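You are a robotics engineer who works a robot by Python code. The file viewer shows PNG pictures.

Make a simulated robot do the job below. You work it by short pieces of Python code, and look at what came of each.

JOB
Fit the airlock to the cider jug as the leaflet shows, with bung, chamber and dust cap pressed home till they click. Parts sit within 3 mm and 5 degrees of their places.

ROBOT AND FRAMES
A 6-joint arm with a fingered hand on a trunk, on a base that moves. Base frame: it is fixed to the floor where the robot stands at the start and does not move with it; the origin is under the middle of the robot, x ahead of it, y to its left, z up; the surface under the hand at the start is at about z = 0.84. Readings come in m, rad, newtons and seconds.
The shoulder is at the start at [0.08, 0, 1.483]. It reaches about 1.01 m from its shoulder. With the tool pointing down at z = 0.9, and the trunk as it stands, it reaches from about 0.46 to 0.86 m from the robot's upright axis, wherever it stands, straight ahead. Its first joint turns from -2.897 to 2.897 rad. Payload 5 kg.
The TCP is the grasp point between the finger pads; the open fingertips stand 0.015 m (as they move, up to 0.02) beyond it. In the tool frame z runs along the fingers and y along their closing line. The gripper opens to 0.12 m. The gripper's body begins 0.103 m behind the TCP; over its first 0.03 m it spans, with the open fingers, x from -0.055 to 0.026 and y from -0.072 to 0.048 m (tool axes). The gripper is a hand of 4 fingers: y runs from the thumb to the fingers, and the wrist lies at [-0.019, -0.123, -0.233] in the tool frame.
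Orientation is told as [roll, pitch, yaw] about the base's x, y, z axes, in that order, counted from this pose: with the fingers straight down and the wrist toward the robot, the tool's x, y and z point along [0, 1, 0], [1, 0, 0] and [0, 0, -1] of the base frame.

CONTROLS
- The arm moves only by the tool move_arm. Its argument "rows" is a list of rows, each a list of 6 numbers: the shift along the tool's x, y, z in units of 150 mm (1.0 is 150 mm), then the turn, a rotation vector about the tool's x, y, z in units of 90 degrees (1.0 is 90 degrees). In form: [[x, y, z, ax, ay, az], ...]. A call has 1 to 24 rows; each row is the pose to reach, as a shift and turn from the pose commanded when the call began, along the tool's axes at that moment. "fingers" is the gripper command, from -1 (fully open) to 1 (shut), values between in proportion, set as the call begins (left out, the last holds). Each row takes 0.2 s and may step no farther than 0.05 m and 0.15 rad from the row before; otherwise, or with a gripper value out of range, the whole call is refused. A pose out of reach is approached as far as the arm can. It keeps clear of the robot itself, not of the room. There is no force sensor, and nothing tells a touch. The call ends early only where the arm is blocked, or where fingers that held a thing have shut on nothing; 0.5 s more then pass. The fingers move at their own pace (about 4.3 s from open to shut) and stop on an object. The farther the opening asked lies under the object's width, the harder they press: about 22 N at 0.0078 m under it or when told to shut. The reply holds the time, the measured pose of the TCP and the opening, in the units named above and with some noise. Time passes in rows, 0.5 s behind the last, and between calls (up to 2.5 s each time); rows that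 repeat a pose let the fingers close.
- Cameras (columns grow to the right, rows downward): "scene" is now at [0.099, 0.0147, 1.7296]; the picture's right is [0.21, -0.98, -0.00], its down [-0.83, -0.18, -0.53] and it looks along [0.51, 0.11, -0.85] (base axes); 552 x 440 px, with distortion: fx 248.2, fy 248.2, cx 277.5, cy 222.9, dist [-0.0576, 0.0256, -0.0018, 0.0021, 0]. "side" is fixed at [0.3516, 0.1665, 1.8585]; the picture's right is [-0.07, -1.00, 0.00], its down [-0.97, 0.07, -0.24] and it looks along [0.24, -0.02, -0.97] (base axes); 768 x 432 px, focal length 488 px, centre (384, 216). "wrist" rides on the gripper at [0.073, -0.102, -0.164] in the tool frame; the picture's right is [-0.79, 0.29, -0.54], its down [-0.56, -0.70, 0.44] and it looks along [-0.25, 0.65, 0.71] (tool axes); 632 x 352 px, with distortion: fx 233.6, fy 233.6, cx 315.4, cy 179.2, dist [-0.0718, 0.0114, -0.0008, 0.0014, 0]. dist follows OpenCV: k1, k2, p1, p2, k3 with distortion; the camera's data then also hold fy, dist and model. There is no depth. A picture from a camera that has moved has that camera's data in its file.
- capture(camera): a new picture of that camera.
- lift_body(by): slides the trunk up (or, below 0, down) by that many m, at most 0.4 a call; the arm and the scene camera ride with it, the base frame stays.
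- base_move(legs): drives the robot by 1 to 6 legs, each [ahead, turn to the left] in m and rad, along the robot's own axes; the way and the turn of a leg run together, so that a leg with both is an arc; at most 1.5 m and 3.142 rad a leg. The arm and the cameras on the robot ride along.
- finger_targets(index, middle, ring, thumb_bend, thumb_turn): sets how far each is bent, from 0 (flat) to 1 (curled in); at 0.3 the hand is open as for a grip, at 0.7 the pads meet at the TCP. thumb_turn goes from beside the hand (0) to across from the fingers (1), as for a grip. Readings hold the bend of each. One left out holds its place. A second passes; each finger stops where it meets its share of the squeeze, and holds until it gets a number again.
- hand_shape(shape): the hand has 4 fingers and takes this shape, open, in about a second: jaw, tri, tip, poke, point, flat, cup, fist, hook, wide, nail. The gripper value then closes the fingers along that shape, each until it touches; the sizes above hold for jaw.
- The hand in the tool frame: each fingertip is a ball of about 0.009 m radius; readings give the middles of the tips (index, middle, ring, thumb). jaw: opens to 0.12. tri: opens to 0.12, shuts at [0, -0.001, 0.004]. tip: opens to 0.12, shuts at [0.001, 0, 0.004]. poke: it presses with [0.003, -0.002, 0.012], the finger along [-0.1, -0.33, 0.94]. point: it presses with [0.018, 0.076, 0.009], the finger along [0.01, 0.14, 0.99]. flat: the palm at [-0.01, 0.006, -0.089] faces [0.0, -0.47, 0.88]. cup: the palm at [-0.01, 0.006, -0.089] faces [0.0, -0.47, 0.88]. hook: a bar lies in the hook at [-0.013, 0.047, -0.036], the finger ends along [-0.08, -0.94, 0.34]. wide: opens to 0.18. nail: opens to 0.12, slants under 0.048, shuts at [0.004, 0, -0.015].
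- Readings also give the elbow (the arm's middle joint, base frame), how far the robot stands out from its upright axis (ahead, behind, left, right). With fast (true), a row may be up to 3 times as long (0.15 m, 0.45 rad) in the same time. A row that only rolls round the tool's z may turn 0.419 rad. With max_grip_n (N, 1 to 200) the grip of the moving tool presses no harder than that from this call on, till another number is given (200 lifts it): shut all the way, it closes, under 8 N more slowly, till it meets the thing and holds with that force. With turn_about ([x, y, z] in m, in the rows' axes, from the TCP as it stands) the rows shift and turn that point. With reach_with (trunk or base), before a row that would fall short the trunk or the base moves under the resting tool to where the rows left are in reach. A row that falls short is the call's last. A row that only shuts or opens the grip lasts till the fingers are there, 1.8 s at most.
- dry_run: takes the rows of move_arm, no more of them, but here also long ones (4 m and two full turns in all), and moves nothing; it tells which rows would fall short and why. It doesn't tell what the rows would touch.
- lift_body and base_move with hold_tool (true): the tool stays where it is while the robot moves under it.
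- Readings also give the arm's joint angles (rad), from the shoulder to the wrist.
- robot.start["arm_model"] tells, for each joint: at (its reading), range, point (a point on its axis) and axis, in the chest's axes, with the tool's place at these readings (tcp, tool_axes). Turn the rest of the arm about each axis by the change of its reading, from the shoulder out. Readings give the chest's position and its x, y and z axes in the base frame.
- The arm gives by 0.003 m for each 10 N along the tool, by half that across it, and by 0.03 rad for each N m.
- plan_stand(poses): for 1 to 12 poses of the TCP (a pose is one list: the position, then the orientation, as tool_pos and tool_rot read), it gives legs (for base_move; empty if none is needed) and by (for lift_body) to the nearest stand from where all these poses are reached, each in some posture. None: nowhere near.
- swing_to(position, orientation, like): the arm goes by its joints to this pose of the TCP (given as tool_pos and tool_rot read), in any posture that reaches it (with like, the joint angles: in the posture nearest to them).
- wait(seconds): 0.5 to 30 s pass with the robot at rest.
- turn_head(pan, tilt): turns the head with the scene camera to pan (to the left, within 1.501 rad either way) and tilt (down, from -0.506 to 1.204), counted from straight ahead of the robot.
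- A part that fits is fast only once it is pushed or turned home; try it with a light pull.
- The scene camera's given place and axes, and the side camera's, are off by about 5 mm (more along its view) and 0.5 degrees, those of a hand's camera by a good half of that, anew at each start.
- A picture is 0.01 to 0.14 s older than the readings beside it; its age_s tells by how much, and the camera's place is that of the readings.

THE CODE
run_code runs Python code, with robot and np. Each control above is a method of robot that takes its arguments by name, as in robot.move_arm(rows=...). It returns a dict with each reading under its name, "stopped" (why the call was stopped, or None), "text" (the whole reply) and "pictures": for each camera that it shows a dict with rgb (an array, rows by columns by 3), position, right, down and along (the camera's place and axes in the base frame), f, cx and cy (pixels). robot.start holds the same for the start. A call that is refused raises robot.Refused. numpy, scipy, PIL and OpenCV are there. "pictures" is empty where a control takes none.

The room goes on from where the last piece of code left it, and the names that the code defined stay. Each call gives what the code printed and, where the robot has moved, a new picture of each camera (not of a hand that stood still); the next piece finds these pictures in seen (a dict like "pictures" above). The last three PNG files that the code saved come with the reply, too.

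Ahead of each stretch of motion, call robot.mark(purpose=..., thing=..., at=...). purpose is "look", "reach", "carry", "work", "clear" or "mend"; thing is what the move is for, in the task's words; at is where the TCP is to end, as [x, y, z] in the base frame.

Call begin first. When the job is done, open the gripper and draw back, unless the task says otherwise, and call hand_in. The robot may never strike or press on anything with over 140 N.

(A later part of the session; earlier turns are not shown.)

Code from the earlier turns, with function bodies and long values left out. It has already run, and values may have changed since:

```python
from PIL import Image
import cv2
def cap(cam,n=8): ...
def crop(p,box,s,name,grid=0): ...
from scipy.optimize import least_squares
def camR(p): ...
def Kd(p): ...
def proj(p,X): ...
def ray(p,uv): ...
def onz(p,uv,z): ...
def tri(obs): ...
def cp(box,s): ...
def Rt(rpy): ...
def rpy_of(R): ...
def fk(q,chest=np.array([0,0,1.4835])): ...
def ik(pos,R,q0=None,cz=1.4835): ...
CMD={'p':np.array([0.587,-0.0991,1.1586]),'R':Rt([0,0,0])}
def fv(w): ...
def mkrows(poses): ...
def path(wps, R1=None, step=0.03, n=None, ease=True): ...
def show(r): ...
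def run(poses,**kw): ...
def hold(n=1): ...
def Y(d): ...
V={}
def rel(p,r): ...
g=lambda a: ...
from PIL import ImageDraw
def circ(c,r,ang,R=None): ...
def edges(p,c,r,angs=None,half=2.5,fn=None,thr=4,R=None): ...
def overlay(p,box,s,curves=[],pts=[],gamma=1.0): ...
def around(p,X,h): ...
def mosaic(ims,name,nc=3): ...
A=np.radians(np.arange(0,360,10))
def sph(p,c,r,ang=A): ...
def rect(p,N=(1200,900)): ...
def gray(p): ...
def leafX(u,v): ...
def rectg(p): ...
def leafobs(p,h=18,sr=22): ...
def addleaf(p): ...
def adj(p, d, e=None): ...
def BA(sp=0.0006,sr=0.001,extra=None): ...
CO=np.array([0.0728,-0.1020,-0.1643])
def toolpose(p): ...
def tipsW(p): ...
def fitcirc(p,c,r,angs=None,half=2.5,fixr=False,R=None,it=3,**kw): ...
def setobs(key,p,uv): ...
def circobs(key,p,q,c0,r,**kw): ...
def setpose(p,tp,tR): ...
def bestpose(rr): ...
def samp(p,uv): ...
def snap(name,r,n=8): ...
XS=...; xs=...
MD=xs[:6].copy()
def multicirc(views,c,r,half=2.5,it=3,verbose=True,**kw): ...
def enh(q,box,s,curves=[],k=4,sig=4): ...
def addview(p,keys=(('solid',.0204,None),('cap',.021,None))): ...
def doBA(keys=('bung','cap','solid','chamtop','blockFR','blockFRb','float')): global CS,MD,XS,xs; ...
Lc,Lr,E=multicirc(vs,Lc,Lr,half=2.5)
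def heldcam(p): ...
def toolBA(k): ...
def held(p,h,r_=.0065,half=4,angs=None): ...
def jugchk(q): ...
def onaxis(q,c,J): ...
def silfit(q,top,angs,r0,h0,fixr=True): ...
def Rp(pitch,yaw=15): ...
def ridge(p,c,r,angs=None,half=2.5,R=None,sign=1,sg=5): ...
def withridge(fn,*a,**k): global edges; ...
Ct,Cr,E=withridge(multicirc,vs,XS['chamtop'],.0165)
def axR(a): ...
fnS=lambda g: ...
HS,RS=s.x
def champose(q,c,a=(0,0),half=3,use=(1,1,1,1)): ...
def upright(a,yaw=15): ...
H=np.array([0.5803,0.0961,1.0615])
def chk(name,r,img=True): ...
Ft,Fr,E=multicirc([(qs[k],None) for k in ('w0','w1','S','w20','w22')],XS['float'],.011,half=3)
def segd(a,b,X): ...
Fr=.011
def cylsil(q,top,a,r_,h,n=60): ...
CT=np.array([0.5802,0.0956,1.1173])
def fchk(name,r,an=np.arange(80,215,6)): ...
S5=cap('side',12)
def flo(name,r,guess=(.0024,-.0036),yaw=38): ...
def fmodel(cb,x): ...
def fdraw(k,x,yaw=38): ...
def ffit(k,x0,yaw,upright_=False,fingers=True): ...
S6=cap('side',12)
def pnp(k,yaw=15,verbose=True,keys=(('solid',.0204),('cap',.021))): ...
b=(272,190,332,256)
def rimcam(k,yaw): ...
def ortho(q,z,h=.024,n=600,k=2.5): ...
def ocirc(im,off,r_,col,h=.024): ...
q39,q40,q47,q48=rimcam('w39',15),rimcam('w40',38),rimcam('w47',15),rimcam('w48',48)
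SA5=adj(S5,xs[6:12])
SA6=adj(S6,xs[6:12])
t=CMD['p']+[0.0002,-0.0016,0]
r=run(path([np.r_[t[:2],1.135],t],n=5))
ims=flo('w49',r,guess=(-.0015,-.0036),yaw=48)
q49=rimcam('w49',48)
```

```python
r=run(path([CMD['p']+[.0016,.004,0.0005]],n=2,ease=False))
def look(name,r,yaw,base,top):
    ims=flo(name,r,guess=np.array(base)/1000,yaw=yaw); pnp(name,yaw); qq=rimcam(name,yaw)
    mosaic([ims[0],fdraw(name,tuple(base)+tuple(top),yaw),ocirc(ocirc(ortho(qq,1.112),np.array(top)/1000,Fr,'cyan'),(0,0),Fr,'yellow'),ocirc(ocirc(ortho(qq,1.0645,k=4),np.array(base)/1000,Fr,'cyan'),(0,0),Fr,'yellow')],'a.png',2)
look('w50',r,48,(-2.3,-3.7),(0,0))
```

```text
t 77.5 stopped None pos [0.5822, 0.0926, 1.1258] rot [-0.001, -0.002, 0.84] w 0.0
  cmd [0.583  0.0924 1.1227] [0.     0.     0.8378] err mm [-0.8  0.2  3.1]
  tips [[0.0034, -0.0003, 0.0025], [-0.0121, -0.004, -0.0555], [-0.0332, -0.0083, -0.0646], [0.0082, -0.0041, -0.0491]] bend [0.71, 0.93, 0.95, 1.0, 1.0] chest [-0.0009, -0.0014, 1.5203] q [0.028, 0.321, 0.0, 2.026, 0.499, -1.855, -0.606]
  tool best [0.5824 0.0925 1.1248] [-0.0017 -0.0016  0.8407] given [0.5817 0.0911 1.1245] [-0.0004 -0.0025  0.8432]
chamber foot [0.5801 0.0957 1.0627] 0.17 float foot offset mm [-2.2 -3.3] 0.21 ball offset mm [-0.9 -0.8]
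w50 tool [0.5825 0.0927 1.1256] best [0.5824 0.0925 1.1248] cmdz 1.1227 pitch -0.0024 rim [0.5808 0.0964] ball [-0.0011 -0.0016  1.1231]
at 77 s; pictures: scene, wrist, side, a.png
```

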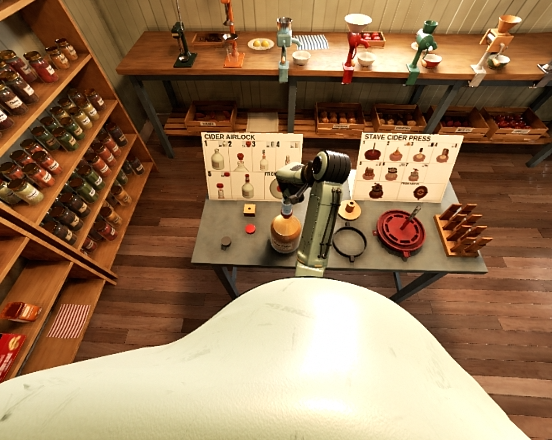

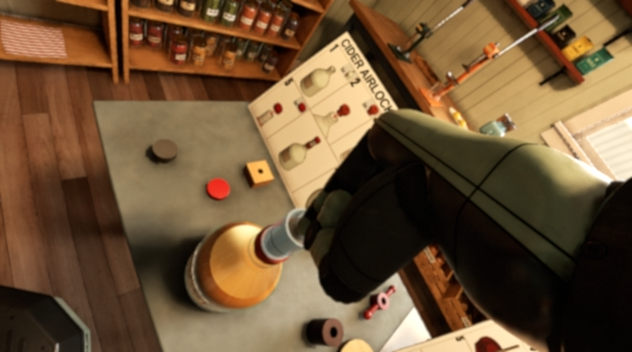

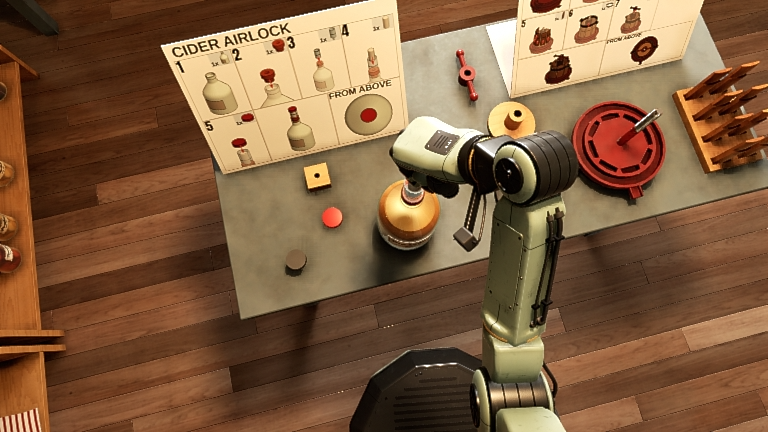

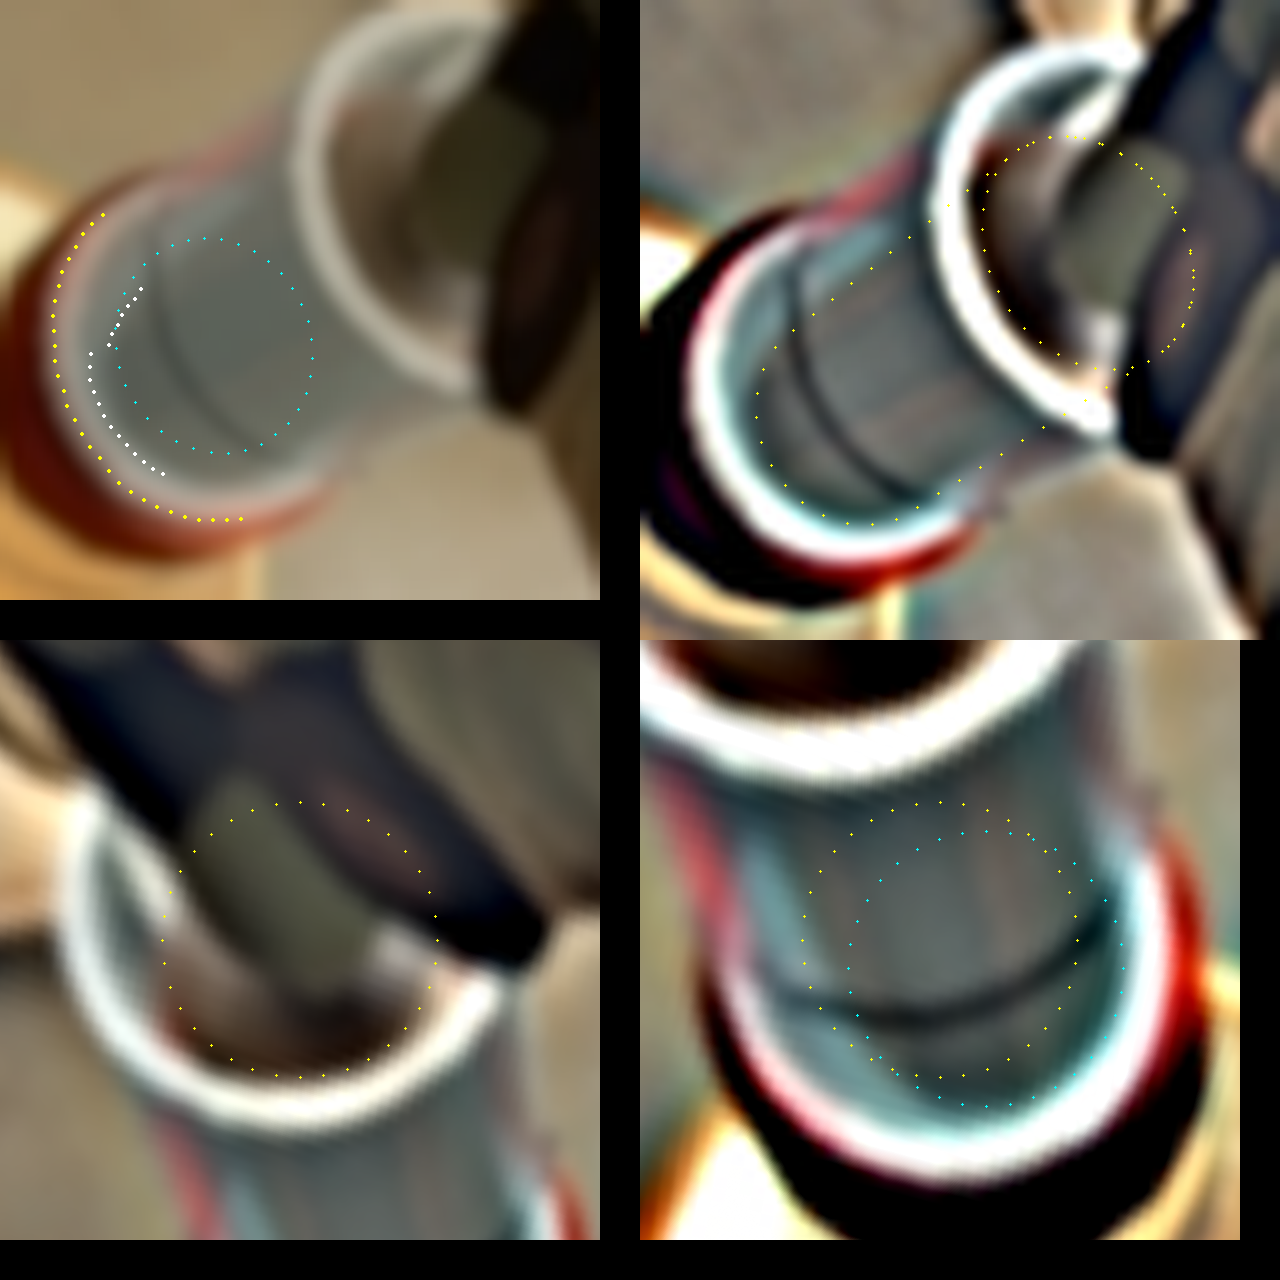

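```python
ball=np.array([0.0038,-0.0004,0.0033])
b0=CMD['p']+CMD['R']@ball
ps=[]
for u,v in [(0,.6),(0.05,1),(.3,1),(.65,1),(1,1)]:
    Ru=Y(48-16*u); ps.append((b0+v*np.array([.0007,-.0024,0.0])-Ru@ball,Ru))
r=run(ps)
look('w51',r,32,(-2.6,-3.2),(0,-2.2))
```

```text
t 79.0 stopped None pos [0.5814, 0.0907, 1.1249] rot [0.004, -0.01, 0.565] w 0.0
  cmd [0.5829 0.0893 1.1227] [0.     0.     0.5585] err mm [-1.5  1.4  2.2]
  tips [[0.0034, -0.0003, 0.0025], [-0.0121, -0.004, -0.0555], [-0.0332, -0.0083, -0.0646], [0.0082, -0.0041, -0.0491]] bend [0.71, 0.93, 0.95, 1.0, 1.0] chest [-0.0011, -0.0014, 1.5203] q [-0.016, 0.267, 0.0, 2.11, 0.333, -1.787, -0.375]
  tool best [0.5819 0.0906 1.1247] [ 0.0038 -0.009   0.5643] given [0.5815 0.091  1.1249] [ 0.0037 -0.0083  0.5649]
chamber foot [0.5795 0.0964 1.0627] 0.09 float foot offset mm [-2.2 -3.3] 0.33 ball offset mm [ 0.  -2.8]
w51 tool [0.5821 0.0905 1.1254] best [0.5819 0.0906 1.1247] cmdz 1.1227 pitch -0.0096 rim [0.5807 0.0963] ball [-0.0007 -0.0031  1.123 ]
at 79 s; pictures: scene, wrist, side, a.png
```

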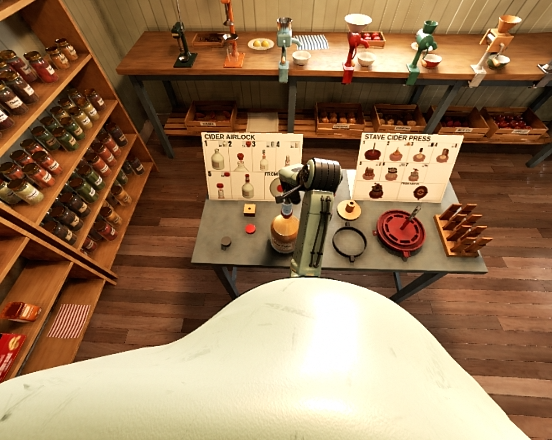

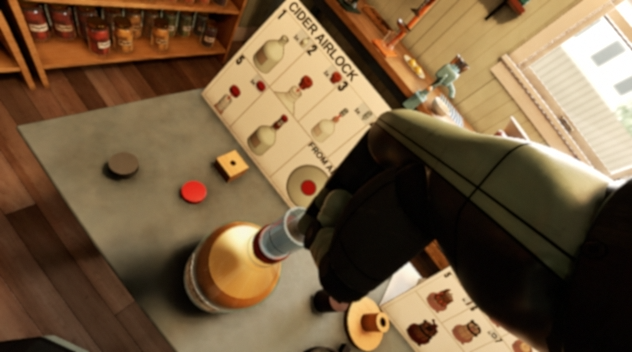

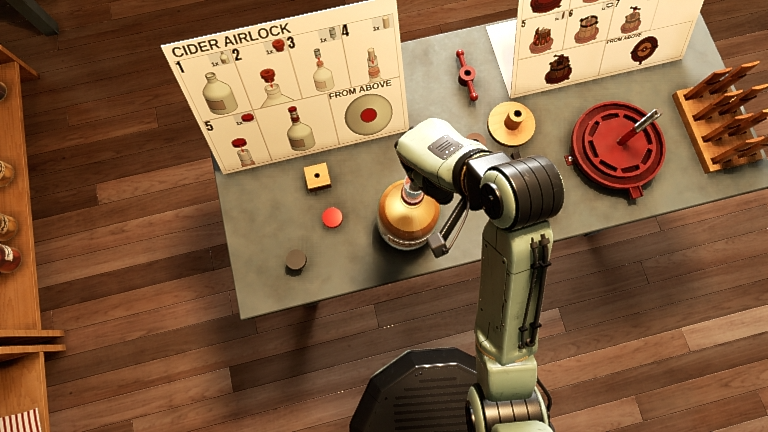

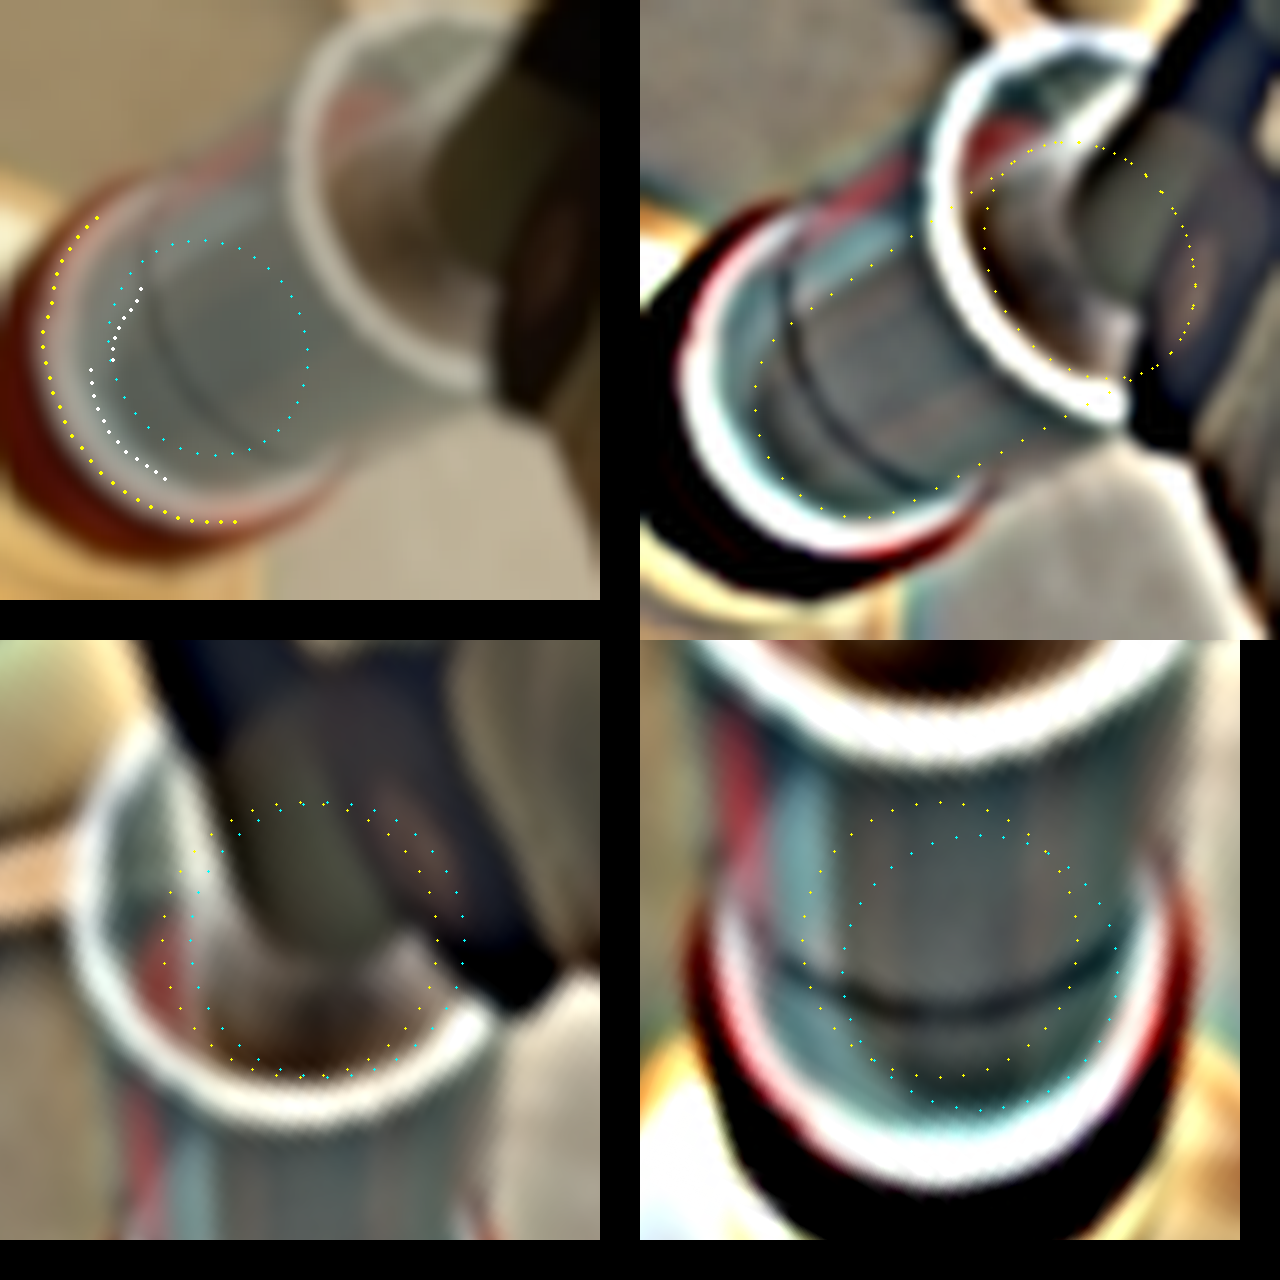

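```python
b0=CMD['p']+CMD['R']@ball; top0=np.array([0,-2.3])
ps=[]
for ph,rad,yw in [(272,3.8,32),(278,4.8,31),(291,4.9,27),(304,4.9,22.5),(317,4.9,18),(330,4.9,13.5)]:
    d=(rad*np.array([np.cos(np.radians(ph)),np.sin(np.radians(ph))])-top0)/1000; Ru=Y(yw)
    ps.append((b0+np.r_[d,0.0005]-Ru@ball,Ru))
r=run(ps)
look('w52',r,13.5,(-2.6,-3.2),(3.5,-2.1))
```

```text
t 80.7 stopped None pos [0.5863, 0.0895, 1.1231] rot [0.003, -0.003, 0.24] w 0.0
  cmd [0.5861 0.0885 1.1232] [0.     0.     0.2356] err mm [ 0.2  1.  -0.1]
  tips [[0.0036, -0.0001, 0.0031], [-0.0121, -0.004, -0.0555], [-0.0332, -0.0083, -0.0646], [0.0082, -0.0041, -0.0491]] bend [0.72, 0.93, 0.95, 1.0, 1.0] chest [-0.0008, 0.0004, 1.5205] q [-0.101, 0.236, 0.0, 2.154, 0.087, -1.747, -0.093]
  tool best [0.5862 0.089  1.123 ] [ 0.0031 -0.0022  0.2395] given [0.5878 0.0894 1.1225] [ 0.0042 -0.002   0.2404]
chamber foot [0.5799 0.0954 1.0627] 0.18 float foot offset mm [-3.8 -2.5] 0.22 ball offset mm [ 5.  -2.8]
w52 tool [0.5862 0.0895 1.1228] best [0.5862 0.089  1.123 ] cmdz 1.1232 pitch -0.0023 rim [0.5786 0.0962] ball [ 0.0067 -0.0032  1.1198]
at 81 s; pictures: scene, wrist, side, a.png
```

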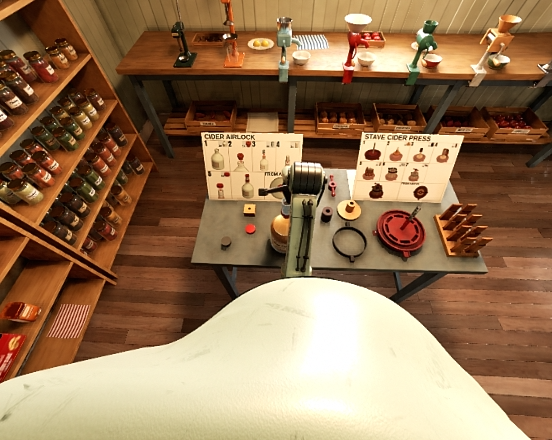

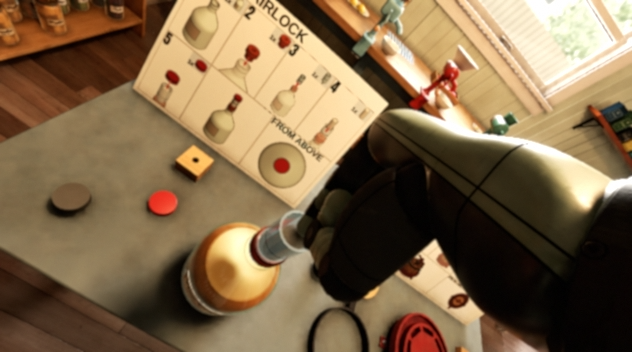

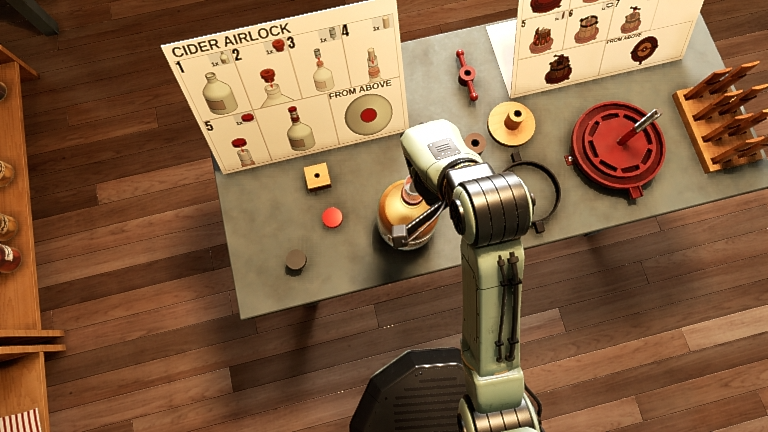

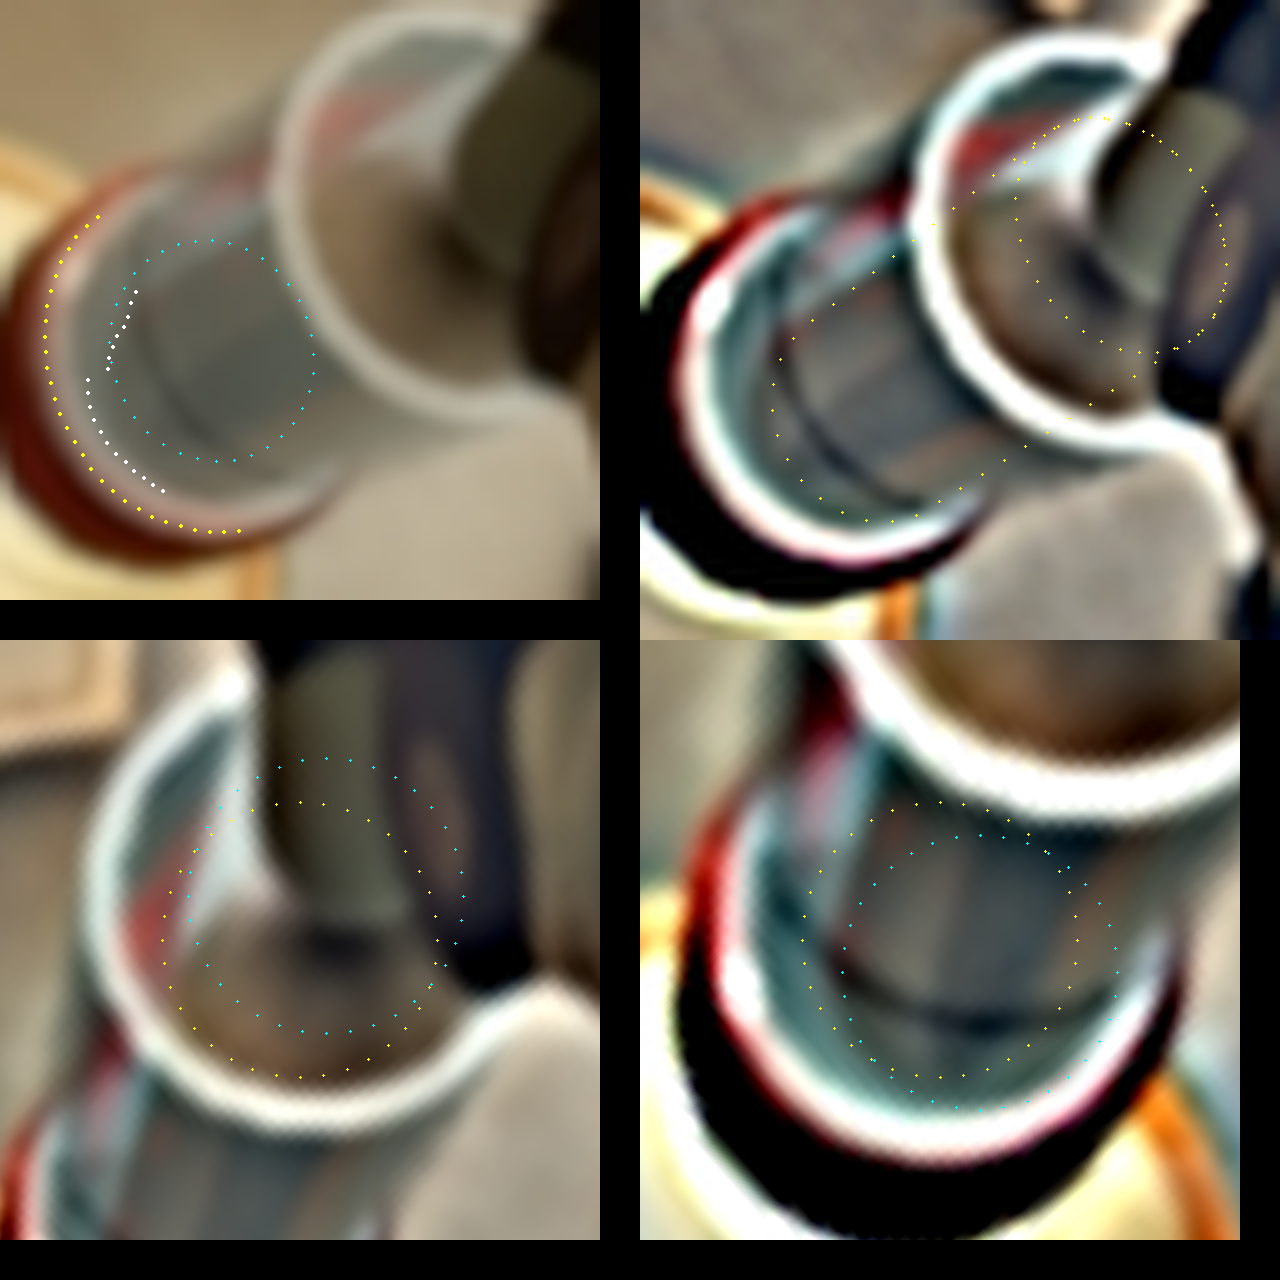

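```python
old=V['w52']; V['w52o']=dict(old); V['w52o']['name']='w52o'
ims=flo('w52',r,guess=(-.0034,-.0022),yaw=13.5); print(np.abs(old['f32']-V['w52']['f32'])[200:300,190:300].mean())
for k,yw in (('w39',15),('w41',38),('w45',15),('w47',15),('w48',48),('w51',32),('w52o',13.5),('w52',13.5)):
    q2,tp,tR,c=pnp(k,yw,False)
    cb=fitcirc(q2,CT-[0,0,HS+.002],.0178,angs=np.arange(85,235,5)+yw-15,fixr=True,half=3)[0]
    jc=fitcirc(q2,Lc,Lr,angs=np.arange(50,220,5)+yw-15,fixr=True)[0]
    bb=fitcirc(q2,H-[0,0,.0146],.0204,angs=np.arange(100,215,5)+yw-15,fixr=True)[0]
    print(k,'rim',c[:2],'foot',cb[:2],'bung',bb[:2],'jug',jc[:2])
mosaic([overlay(V[k],(175,195,335,325),4,gamma=.8) for k in ('w47','w52o','w52')],'a.png',2)
```

```text
tool best [0.5862 0.089  1.123 ] [ 0.0031 -0.0022  0.2395] given [0.5878 0.0894 1.1225] [ 0.0042 -0.002   0.2404]
chamber foot [0.5799 0.0954 1.0627] 0.2 float foot offset mm [-3.8 -2.4] 0.27 ball offset mm [ 5.  -2.8]
1.6560454545454546
w39 rim [0.5805 0.0962] foot [0.5804 0.0961] bung [0.5804 0.0959] jug [0.5795 0.0956]
w41 rim [0.5802 0.0965] foot [0.5802 0.0964] bung [0.5804 0.0963] jug [0.5794 0.0957]
w45 rim [0.5808 0.0965] foot [0.5802 0.0965] bung [0.5805 0.0963] jug [0.5795 0.0952]
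w47 rim [0.5805 0.0966] foot [0.5806 0.0965] bung [0.5805 0.0963] jug [0.5795 0.0954]
w48 rim [0.5806 0.0963] foot [0.5805 0.0964] bung [0.5805 0.0961] jug [0.5796 0.0957]
w51 rim [0.5807 0.0963] foot [0.5801 0.0963] bung [0.5804 0.0961] jug [0.5795 0.0957]
w52o rim [0.5786 0.0962] foot [0.5798 0.096 ] bung [0.5804 0.0959] jug [0.5792 0.0951]
w52 rim [0.5787 0.0962] foot [0.5799 0.096 ] bung [0.5804 0.0959] jug [0.5793 0.0951]
at 81 s; pictures: a.png
```

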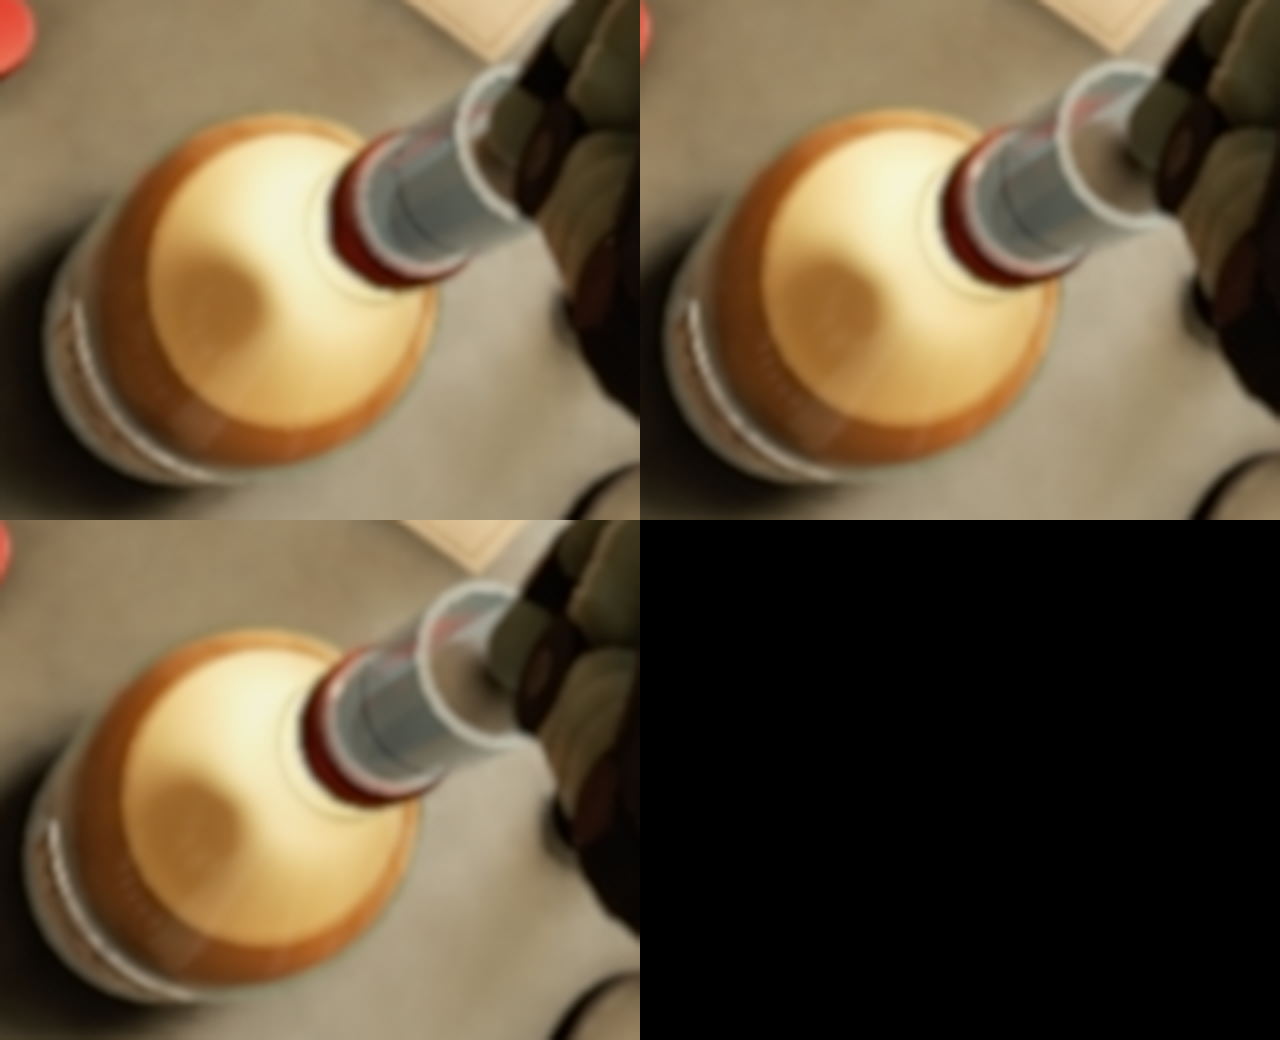

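```python
def lab(im,t): ImageDraw.Draw(im).text((5,5),t,fill='yellow'); return im
def lev(q,b,s,lo=20,hi=190):
    qq=dict(q); f=q['f32']; f=f+1.0*(f-cv2.GaussianBlur(f,(0,0),1.2)); qq['rgb']=np.clip((f-lo)/(hi-lo)*255,0,255).astype(np.uint8); return overlay(qq,b,s)
KY=(('w42',38),('w43',38),('w44',38),('w45',15),('w46',15),('w47',15),('w49',48),('w50',48),('w51',32),('w52',13.5),('w48',48),('w39',15))
QQ={k:rimcam(k,yw) for k,yw in KY}
mosaic([lab(lev(QQ[k],around(QQ[k],CT-[0,0,.022],32),8),k) for k,_ in KY[:6]],'a.png',3)
mosaic([lab(lev(QQ[k],around(QQ[k],CT-[0,0,.022],32),8),k) for k,_ in KY[6:]],'b.png',3)
mosaic([lab(lev(adj(V[k],MD),around(adj(V[k],MD),Ft-[0,0,.01],20),13,30,255),k) for k in ('w20','w22','w33','w34')],'c.png',2)
```

```text
at 81 s; pictures: a.png, b.png, c.png
```

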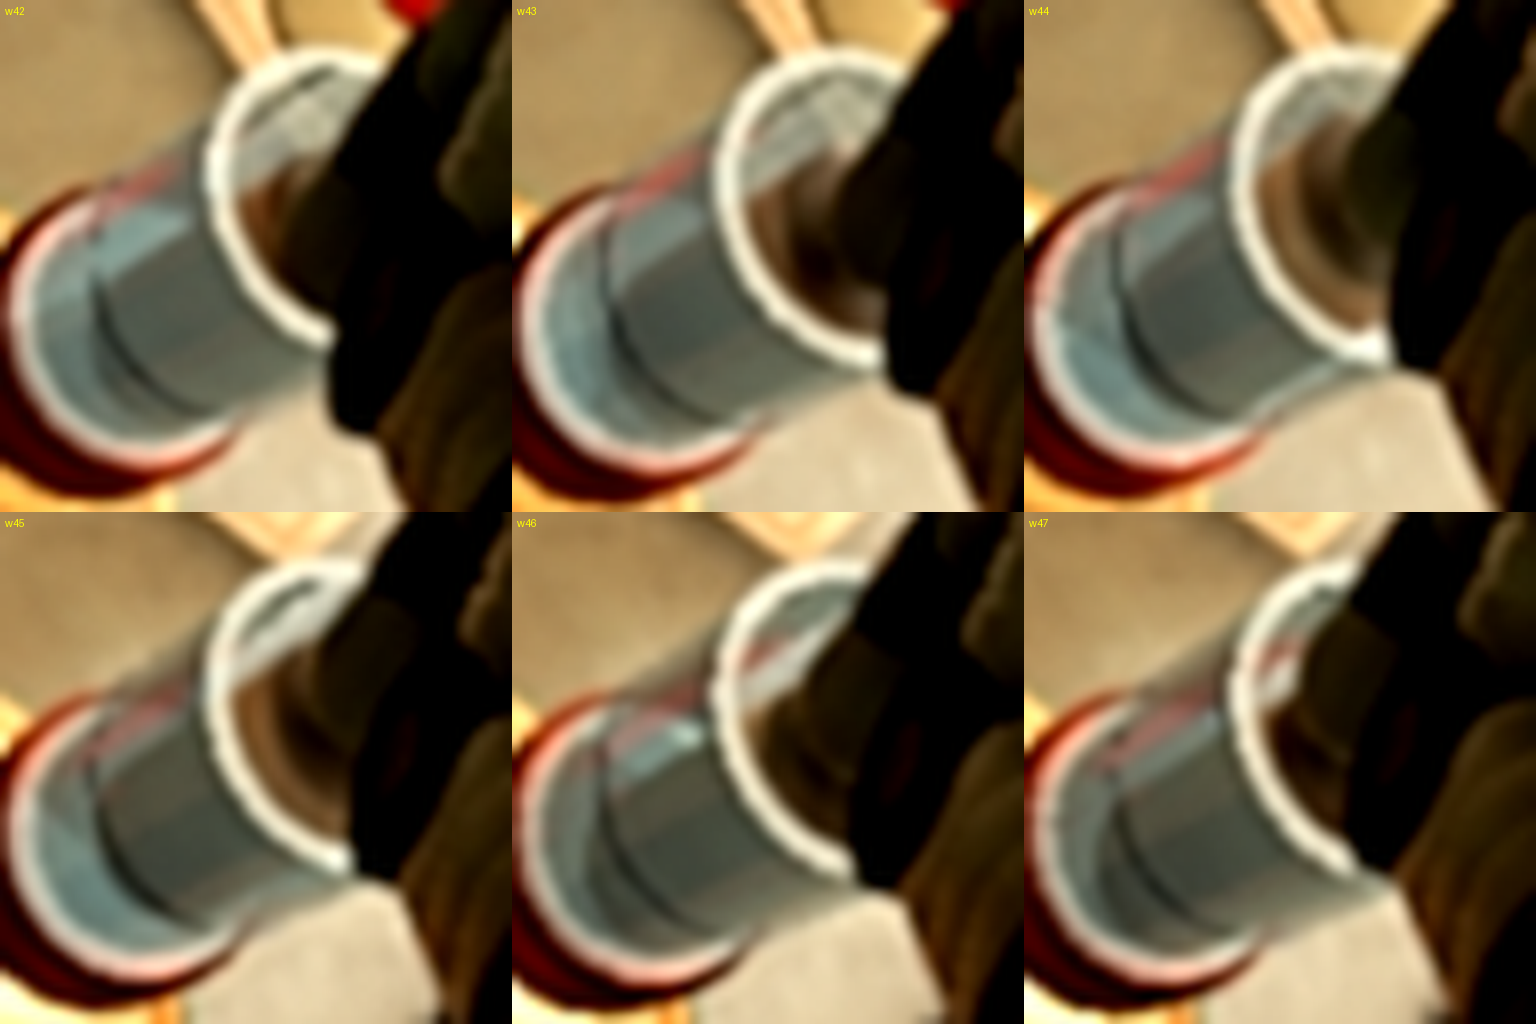

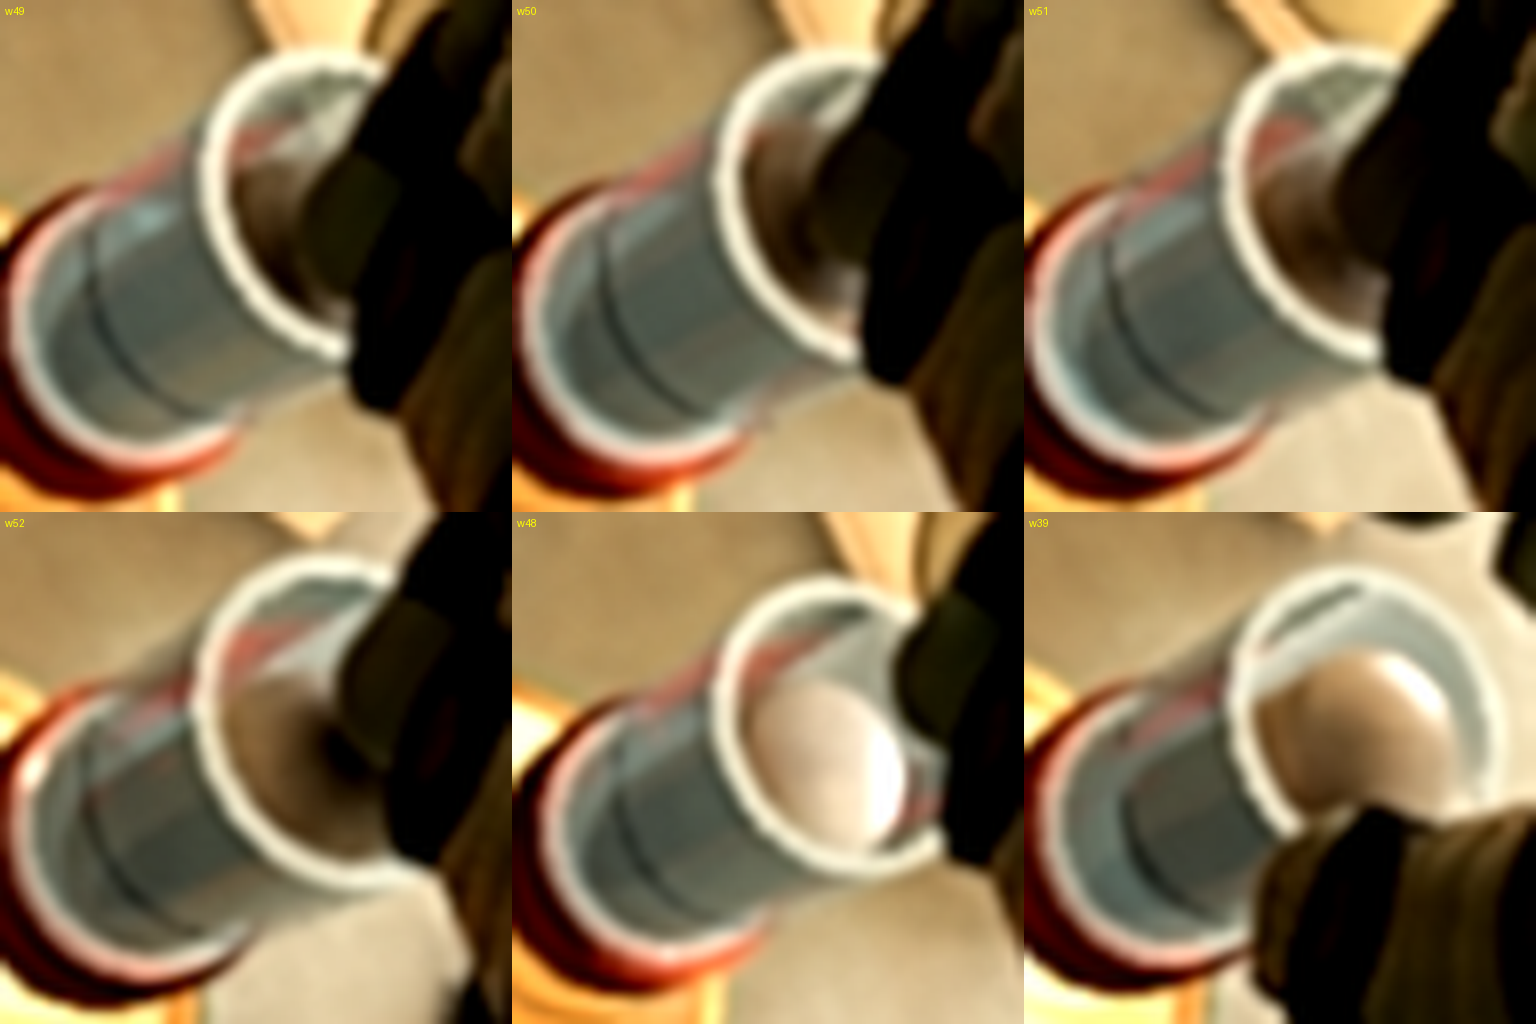

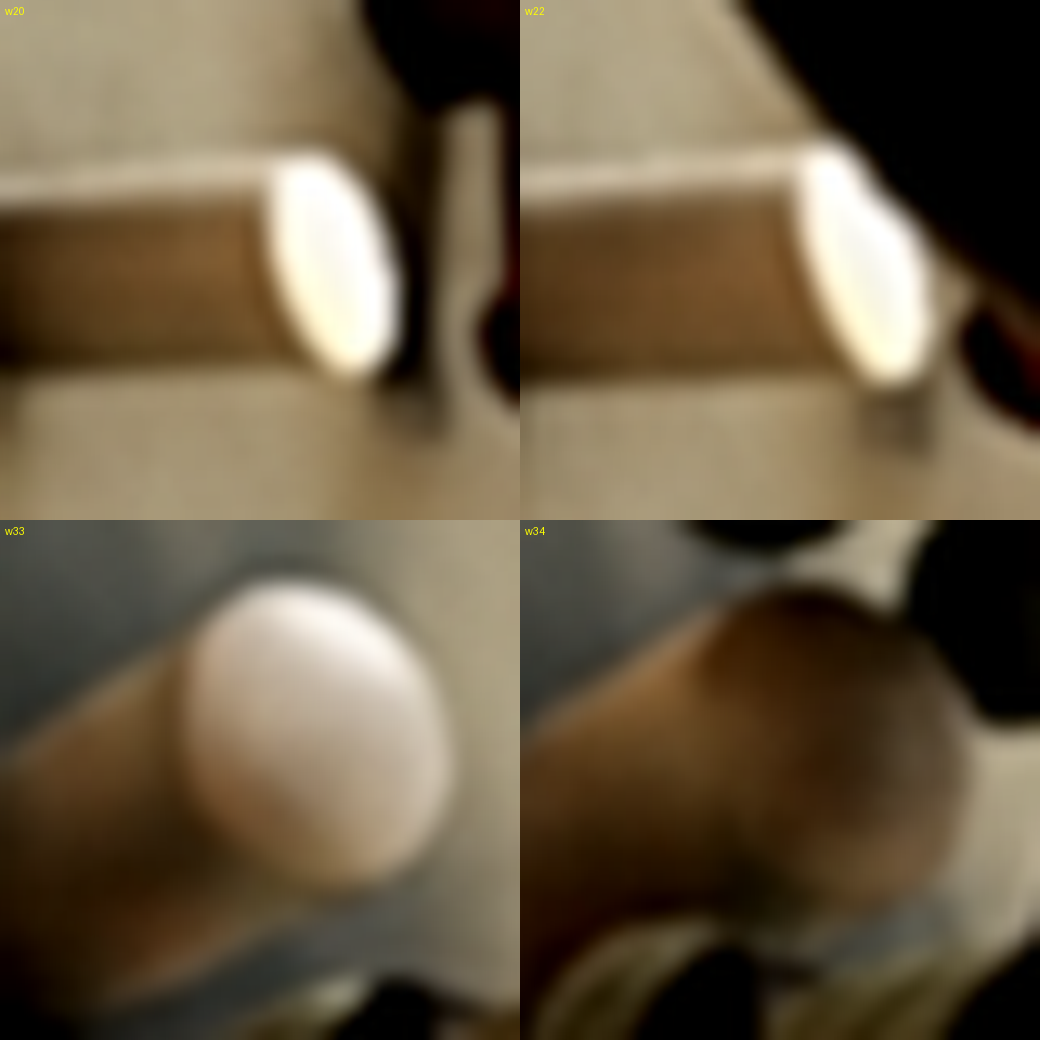

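```python
def RP(yaw,pitch=-42): return Rt([0,np.radians(pitch),np.radians(yaw)])
bc=np.array([0.5775,0.094,1.121])
for pt in (-30,-42):
  for yw in (-15,0,13.5,28,42):
    Rr=RP(yw,pt); qq,cst=ik(bc-Rr@ball,Rr,r['joint angles'],cz=1.52)
    d=robot.dry_run(rows=mkrows([(bc-Rr@ball,Rr)]))
    print(pt,yw,np.round(qq,2),round(cst,6),np.round(fk(qq,np.array([0,0,1.52]))[2][3],2),d['text'][:230].replace('\n',' | '))
print(bc+RP(13.5)@(CO-ball))
```

```text
-30 -15 [-0.44 -0.1   0.    2.25 -0.7  -1.19  0.62] 0.0 [ 0.08 -0.    1.11] every row is in reach | fingertips at the last pose, as now bent (base frame): [[0.576, 0.094, 1.12], [0.542, 0.087, 1.169], [0.528, 0.069, 1.176], [0.55, 0.106, 1.164]]
-30 0 [-0.25 -0.15 -0.    2.3  -0.28 -1.01  0.25] 0.0 [ 0.06 -0.01  1.11] every row is in reach | fingertips at the last pose, as now bent (base frame): [[0.576, 0.094, 1.12], [0.545, 0.078, 1.169], [0.536, 0.057, 1.176], [0.548, 0.098, 1.164]]
-30 13.5 [-0.07 -0.14 -0.    2.29  0.19 -0.99 -0.17] 0.0 [ 0.06 -0.    1.11] every row is in reach | fingertips at the last pose, as now bent (base frame): [[0.576, 0.094, 1.12], [0.549, 0.071, 1.169], [0.545, 0.048, 1.176], [0.548, 0.091, 1.164]]
-30 28 [ 0.1  -0.08 -0.    2.23  0.6  -1.13 -0.54] 0.0 [ 0.09 -0.    1.11] every row is in reach | fingertips at the last pose, as now bent (base frame): [[0.576, 0.094, 1.12], [0.556, 0.065, 1.169], [0.558, 0.042, 1.176], [0.549, 0.084, 1.164]]
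-30 42 [ 0.21  0.02 -0.    2.12  0.88 -1.32 -0.78] 0.0 [ 0.13 -0.01  1.11] every row is in reach | fingertips at the last pose, as now bent (base frame): [[0.576, 0.094, 1.12], [0.564, 0.061, 1.169], [0.571, 0.039, 1.176], [0.552, 0.078, 1.164]]
-42 -15 [-0.5  -0.2  -0.    2.18 -0.97 -0.96  0.88] 0.0 [ 0.04 -0.02  1.11] every row is in reach | fingertips at the last pose, as now bent (base frame): [[0.576, 0.094, 1.12], [0.533, 0.089, 1.161], [0.517, 0.072, 1.167], [0.542, 0.108, 1.157]]
-42 0 [-0.28 -0.27 -0.    2.24 -0.46 -0.65  0.43] 0.0 [ 0.01 -0.02  1.12] every row is in reach | fingertips at the last pose, as now bent (base frame): [[0.576, 0.094, 1.12], [0.535, 0.078, 1.161], [0.525, 0.057, 1.167], [0.539, 0.098, 1.157]]
-42 13.5 [-0.05 -0.26 -0.    2.23  0.32 -0.62 -0.29] 0.0 [ 0.01 -0.    1.12] every row is in reach | fingertips at the last pose, as now bent (base frame): [[0.576, 0.094, 1.12], [0.54, 0.069, 1.161], [0.535, 0.046, 1.167], [0.539, 0.089, 1.157]]
-42 28 [ 0.15 -0.18 -0.    2.17  0.87 -0.87 -0.79] 0.0 [0.05 0.01 1.11] every row is in reach | fingertips at the last pose, as now bent (base frame): [[0.576, 0.094, 1.12], [0.548, 0.06, 1.161], [0.548, 0.037, 1.167], [0.542, 0.08, 1.157]]
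-42 42 [ 0.27 -0.06 -0.    2.05  1.13 -1.15 -1.  ] 0.0 [ 0.09 -0.    1.11] every row is in reach | fingertips at the last pose, as now bent (base frame): [[0.576, 0.094, 1.12], [0.557, 0.054, 1.161], [0.563, 0.032, 1.167], [0.546, 0.072, 1.157]]
[0.3789 0.1173 1.1776]
at 81 s; pictures: scene, wrist, side
```

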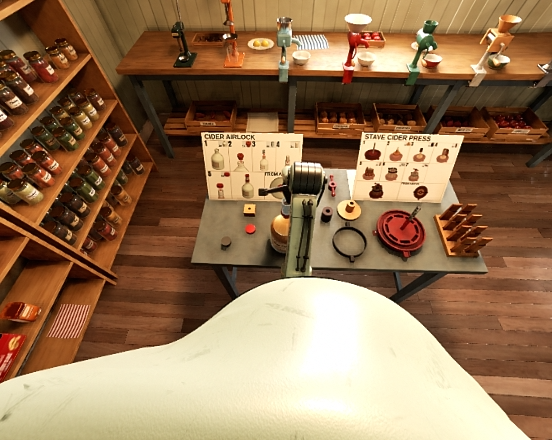

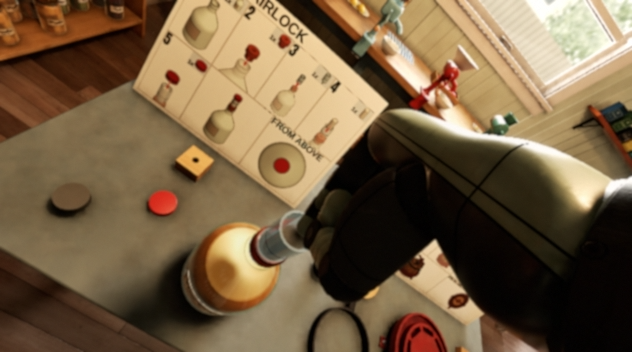

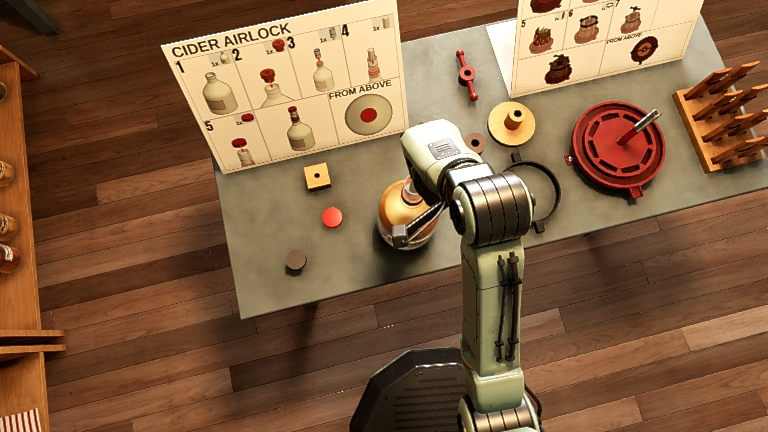

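```python
r=run(path([CMD['p']+[0,0,.01],CMD['p']+[-.006,0.0,.02]],n=3))
ims=flo('w53',r,guess=(-.0034,-.0022),yaw=13.5)
def stack(k,yw):
    q2,tp,tR,c=pnp(k,yw,False)
    cb=fitcirc(q2,CT-[0,0,HS+.002],.0178,angs=np.arange(85,235,5)+yw-15,fixr=True,half=3)[0]
    jc=fitcirc(q2,Lc,Lr,angs=np.arange(50,220,5)+yw-15,fixr=True)[0]
    bb=fitcirc(q2,H-[0,0,.0146],.0204,angs=np.arange(100,215,5)+yw-15,fixr=True)[0]
    print(k,'rim',c[:2],'foot',cb[:2],'bung',bb[:2],'jug',jc[:2])
stack('w53',13.5); qq=rimcam('w53',13.5)
mosaic([ims[0],fdraw('w53',(-3.4,-2.2,-3.4,-2.2),13.5),ocirc(ortho(qq,1.1115),(-.0034,-.0022),Fr,'cyan'),ocirc(ortho(qq,1.0645,k=4),(-.0034,-.0022),Fr,'cyan')],'a.png',2)
```

```text
t 81.7 stopped None pos [0.5788, 0.0892, 1.1427] rot [0.002, -0.003, 0.241] w 0.0
  cmd [0.5801 0.0885 1.1432] [0.     0.     0.2356] err mm [-1.3  0.7 -0.5]
  tips [[0.0043, 0.0013, 0.0037], [-0.0121, -0.004, -0.0555], [-0.0332, -0.0083, -0.0646], [0.0082, -0.0041, -0.0491]] bend [0.71, 0.93, 0.95, 1.0, 1.0] chest [-0.0007, 0.0004, 1.5205] q [-0.105, 0.258, 0.0, 2.197, 0.086, -1.81, -0.086]
  tool best [0.5793 0.0893 1.1426] [ 0.0022 -0.003   0.2406] given [0.5815 0.0911 1.1418] [ 0.004  -0.0038  0.2404]
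chamber foot [0.5797 0.0955 1.0627] 0.21 float foot offset mm [-3.8 -2.3] 0.22 ball offset mm [-1.7 -2.5]
w53 rim [0.5807 0.0961] foot [0.5804 0.0962] bung [0.5804 0.0959] jug [0.5793 0.0952]
at 82 s; pictures: scene, wrist, side, a.png
```

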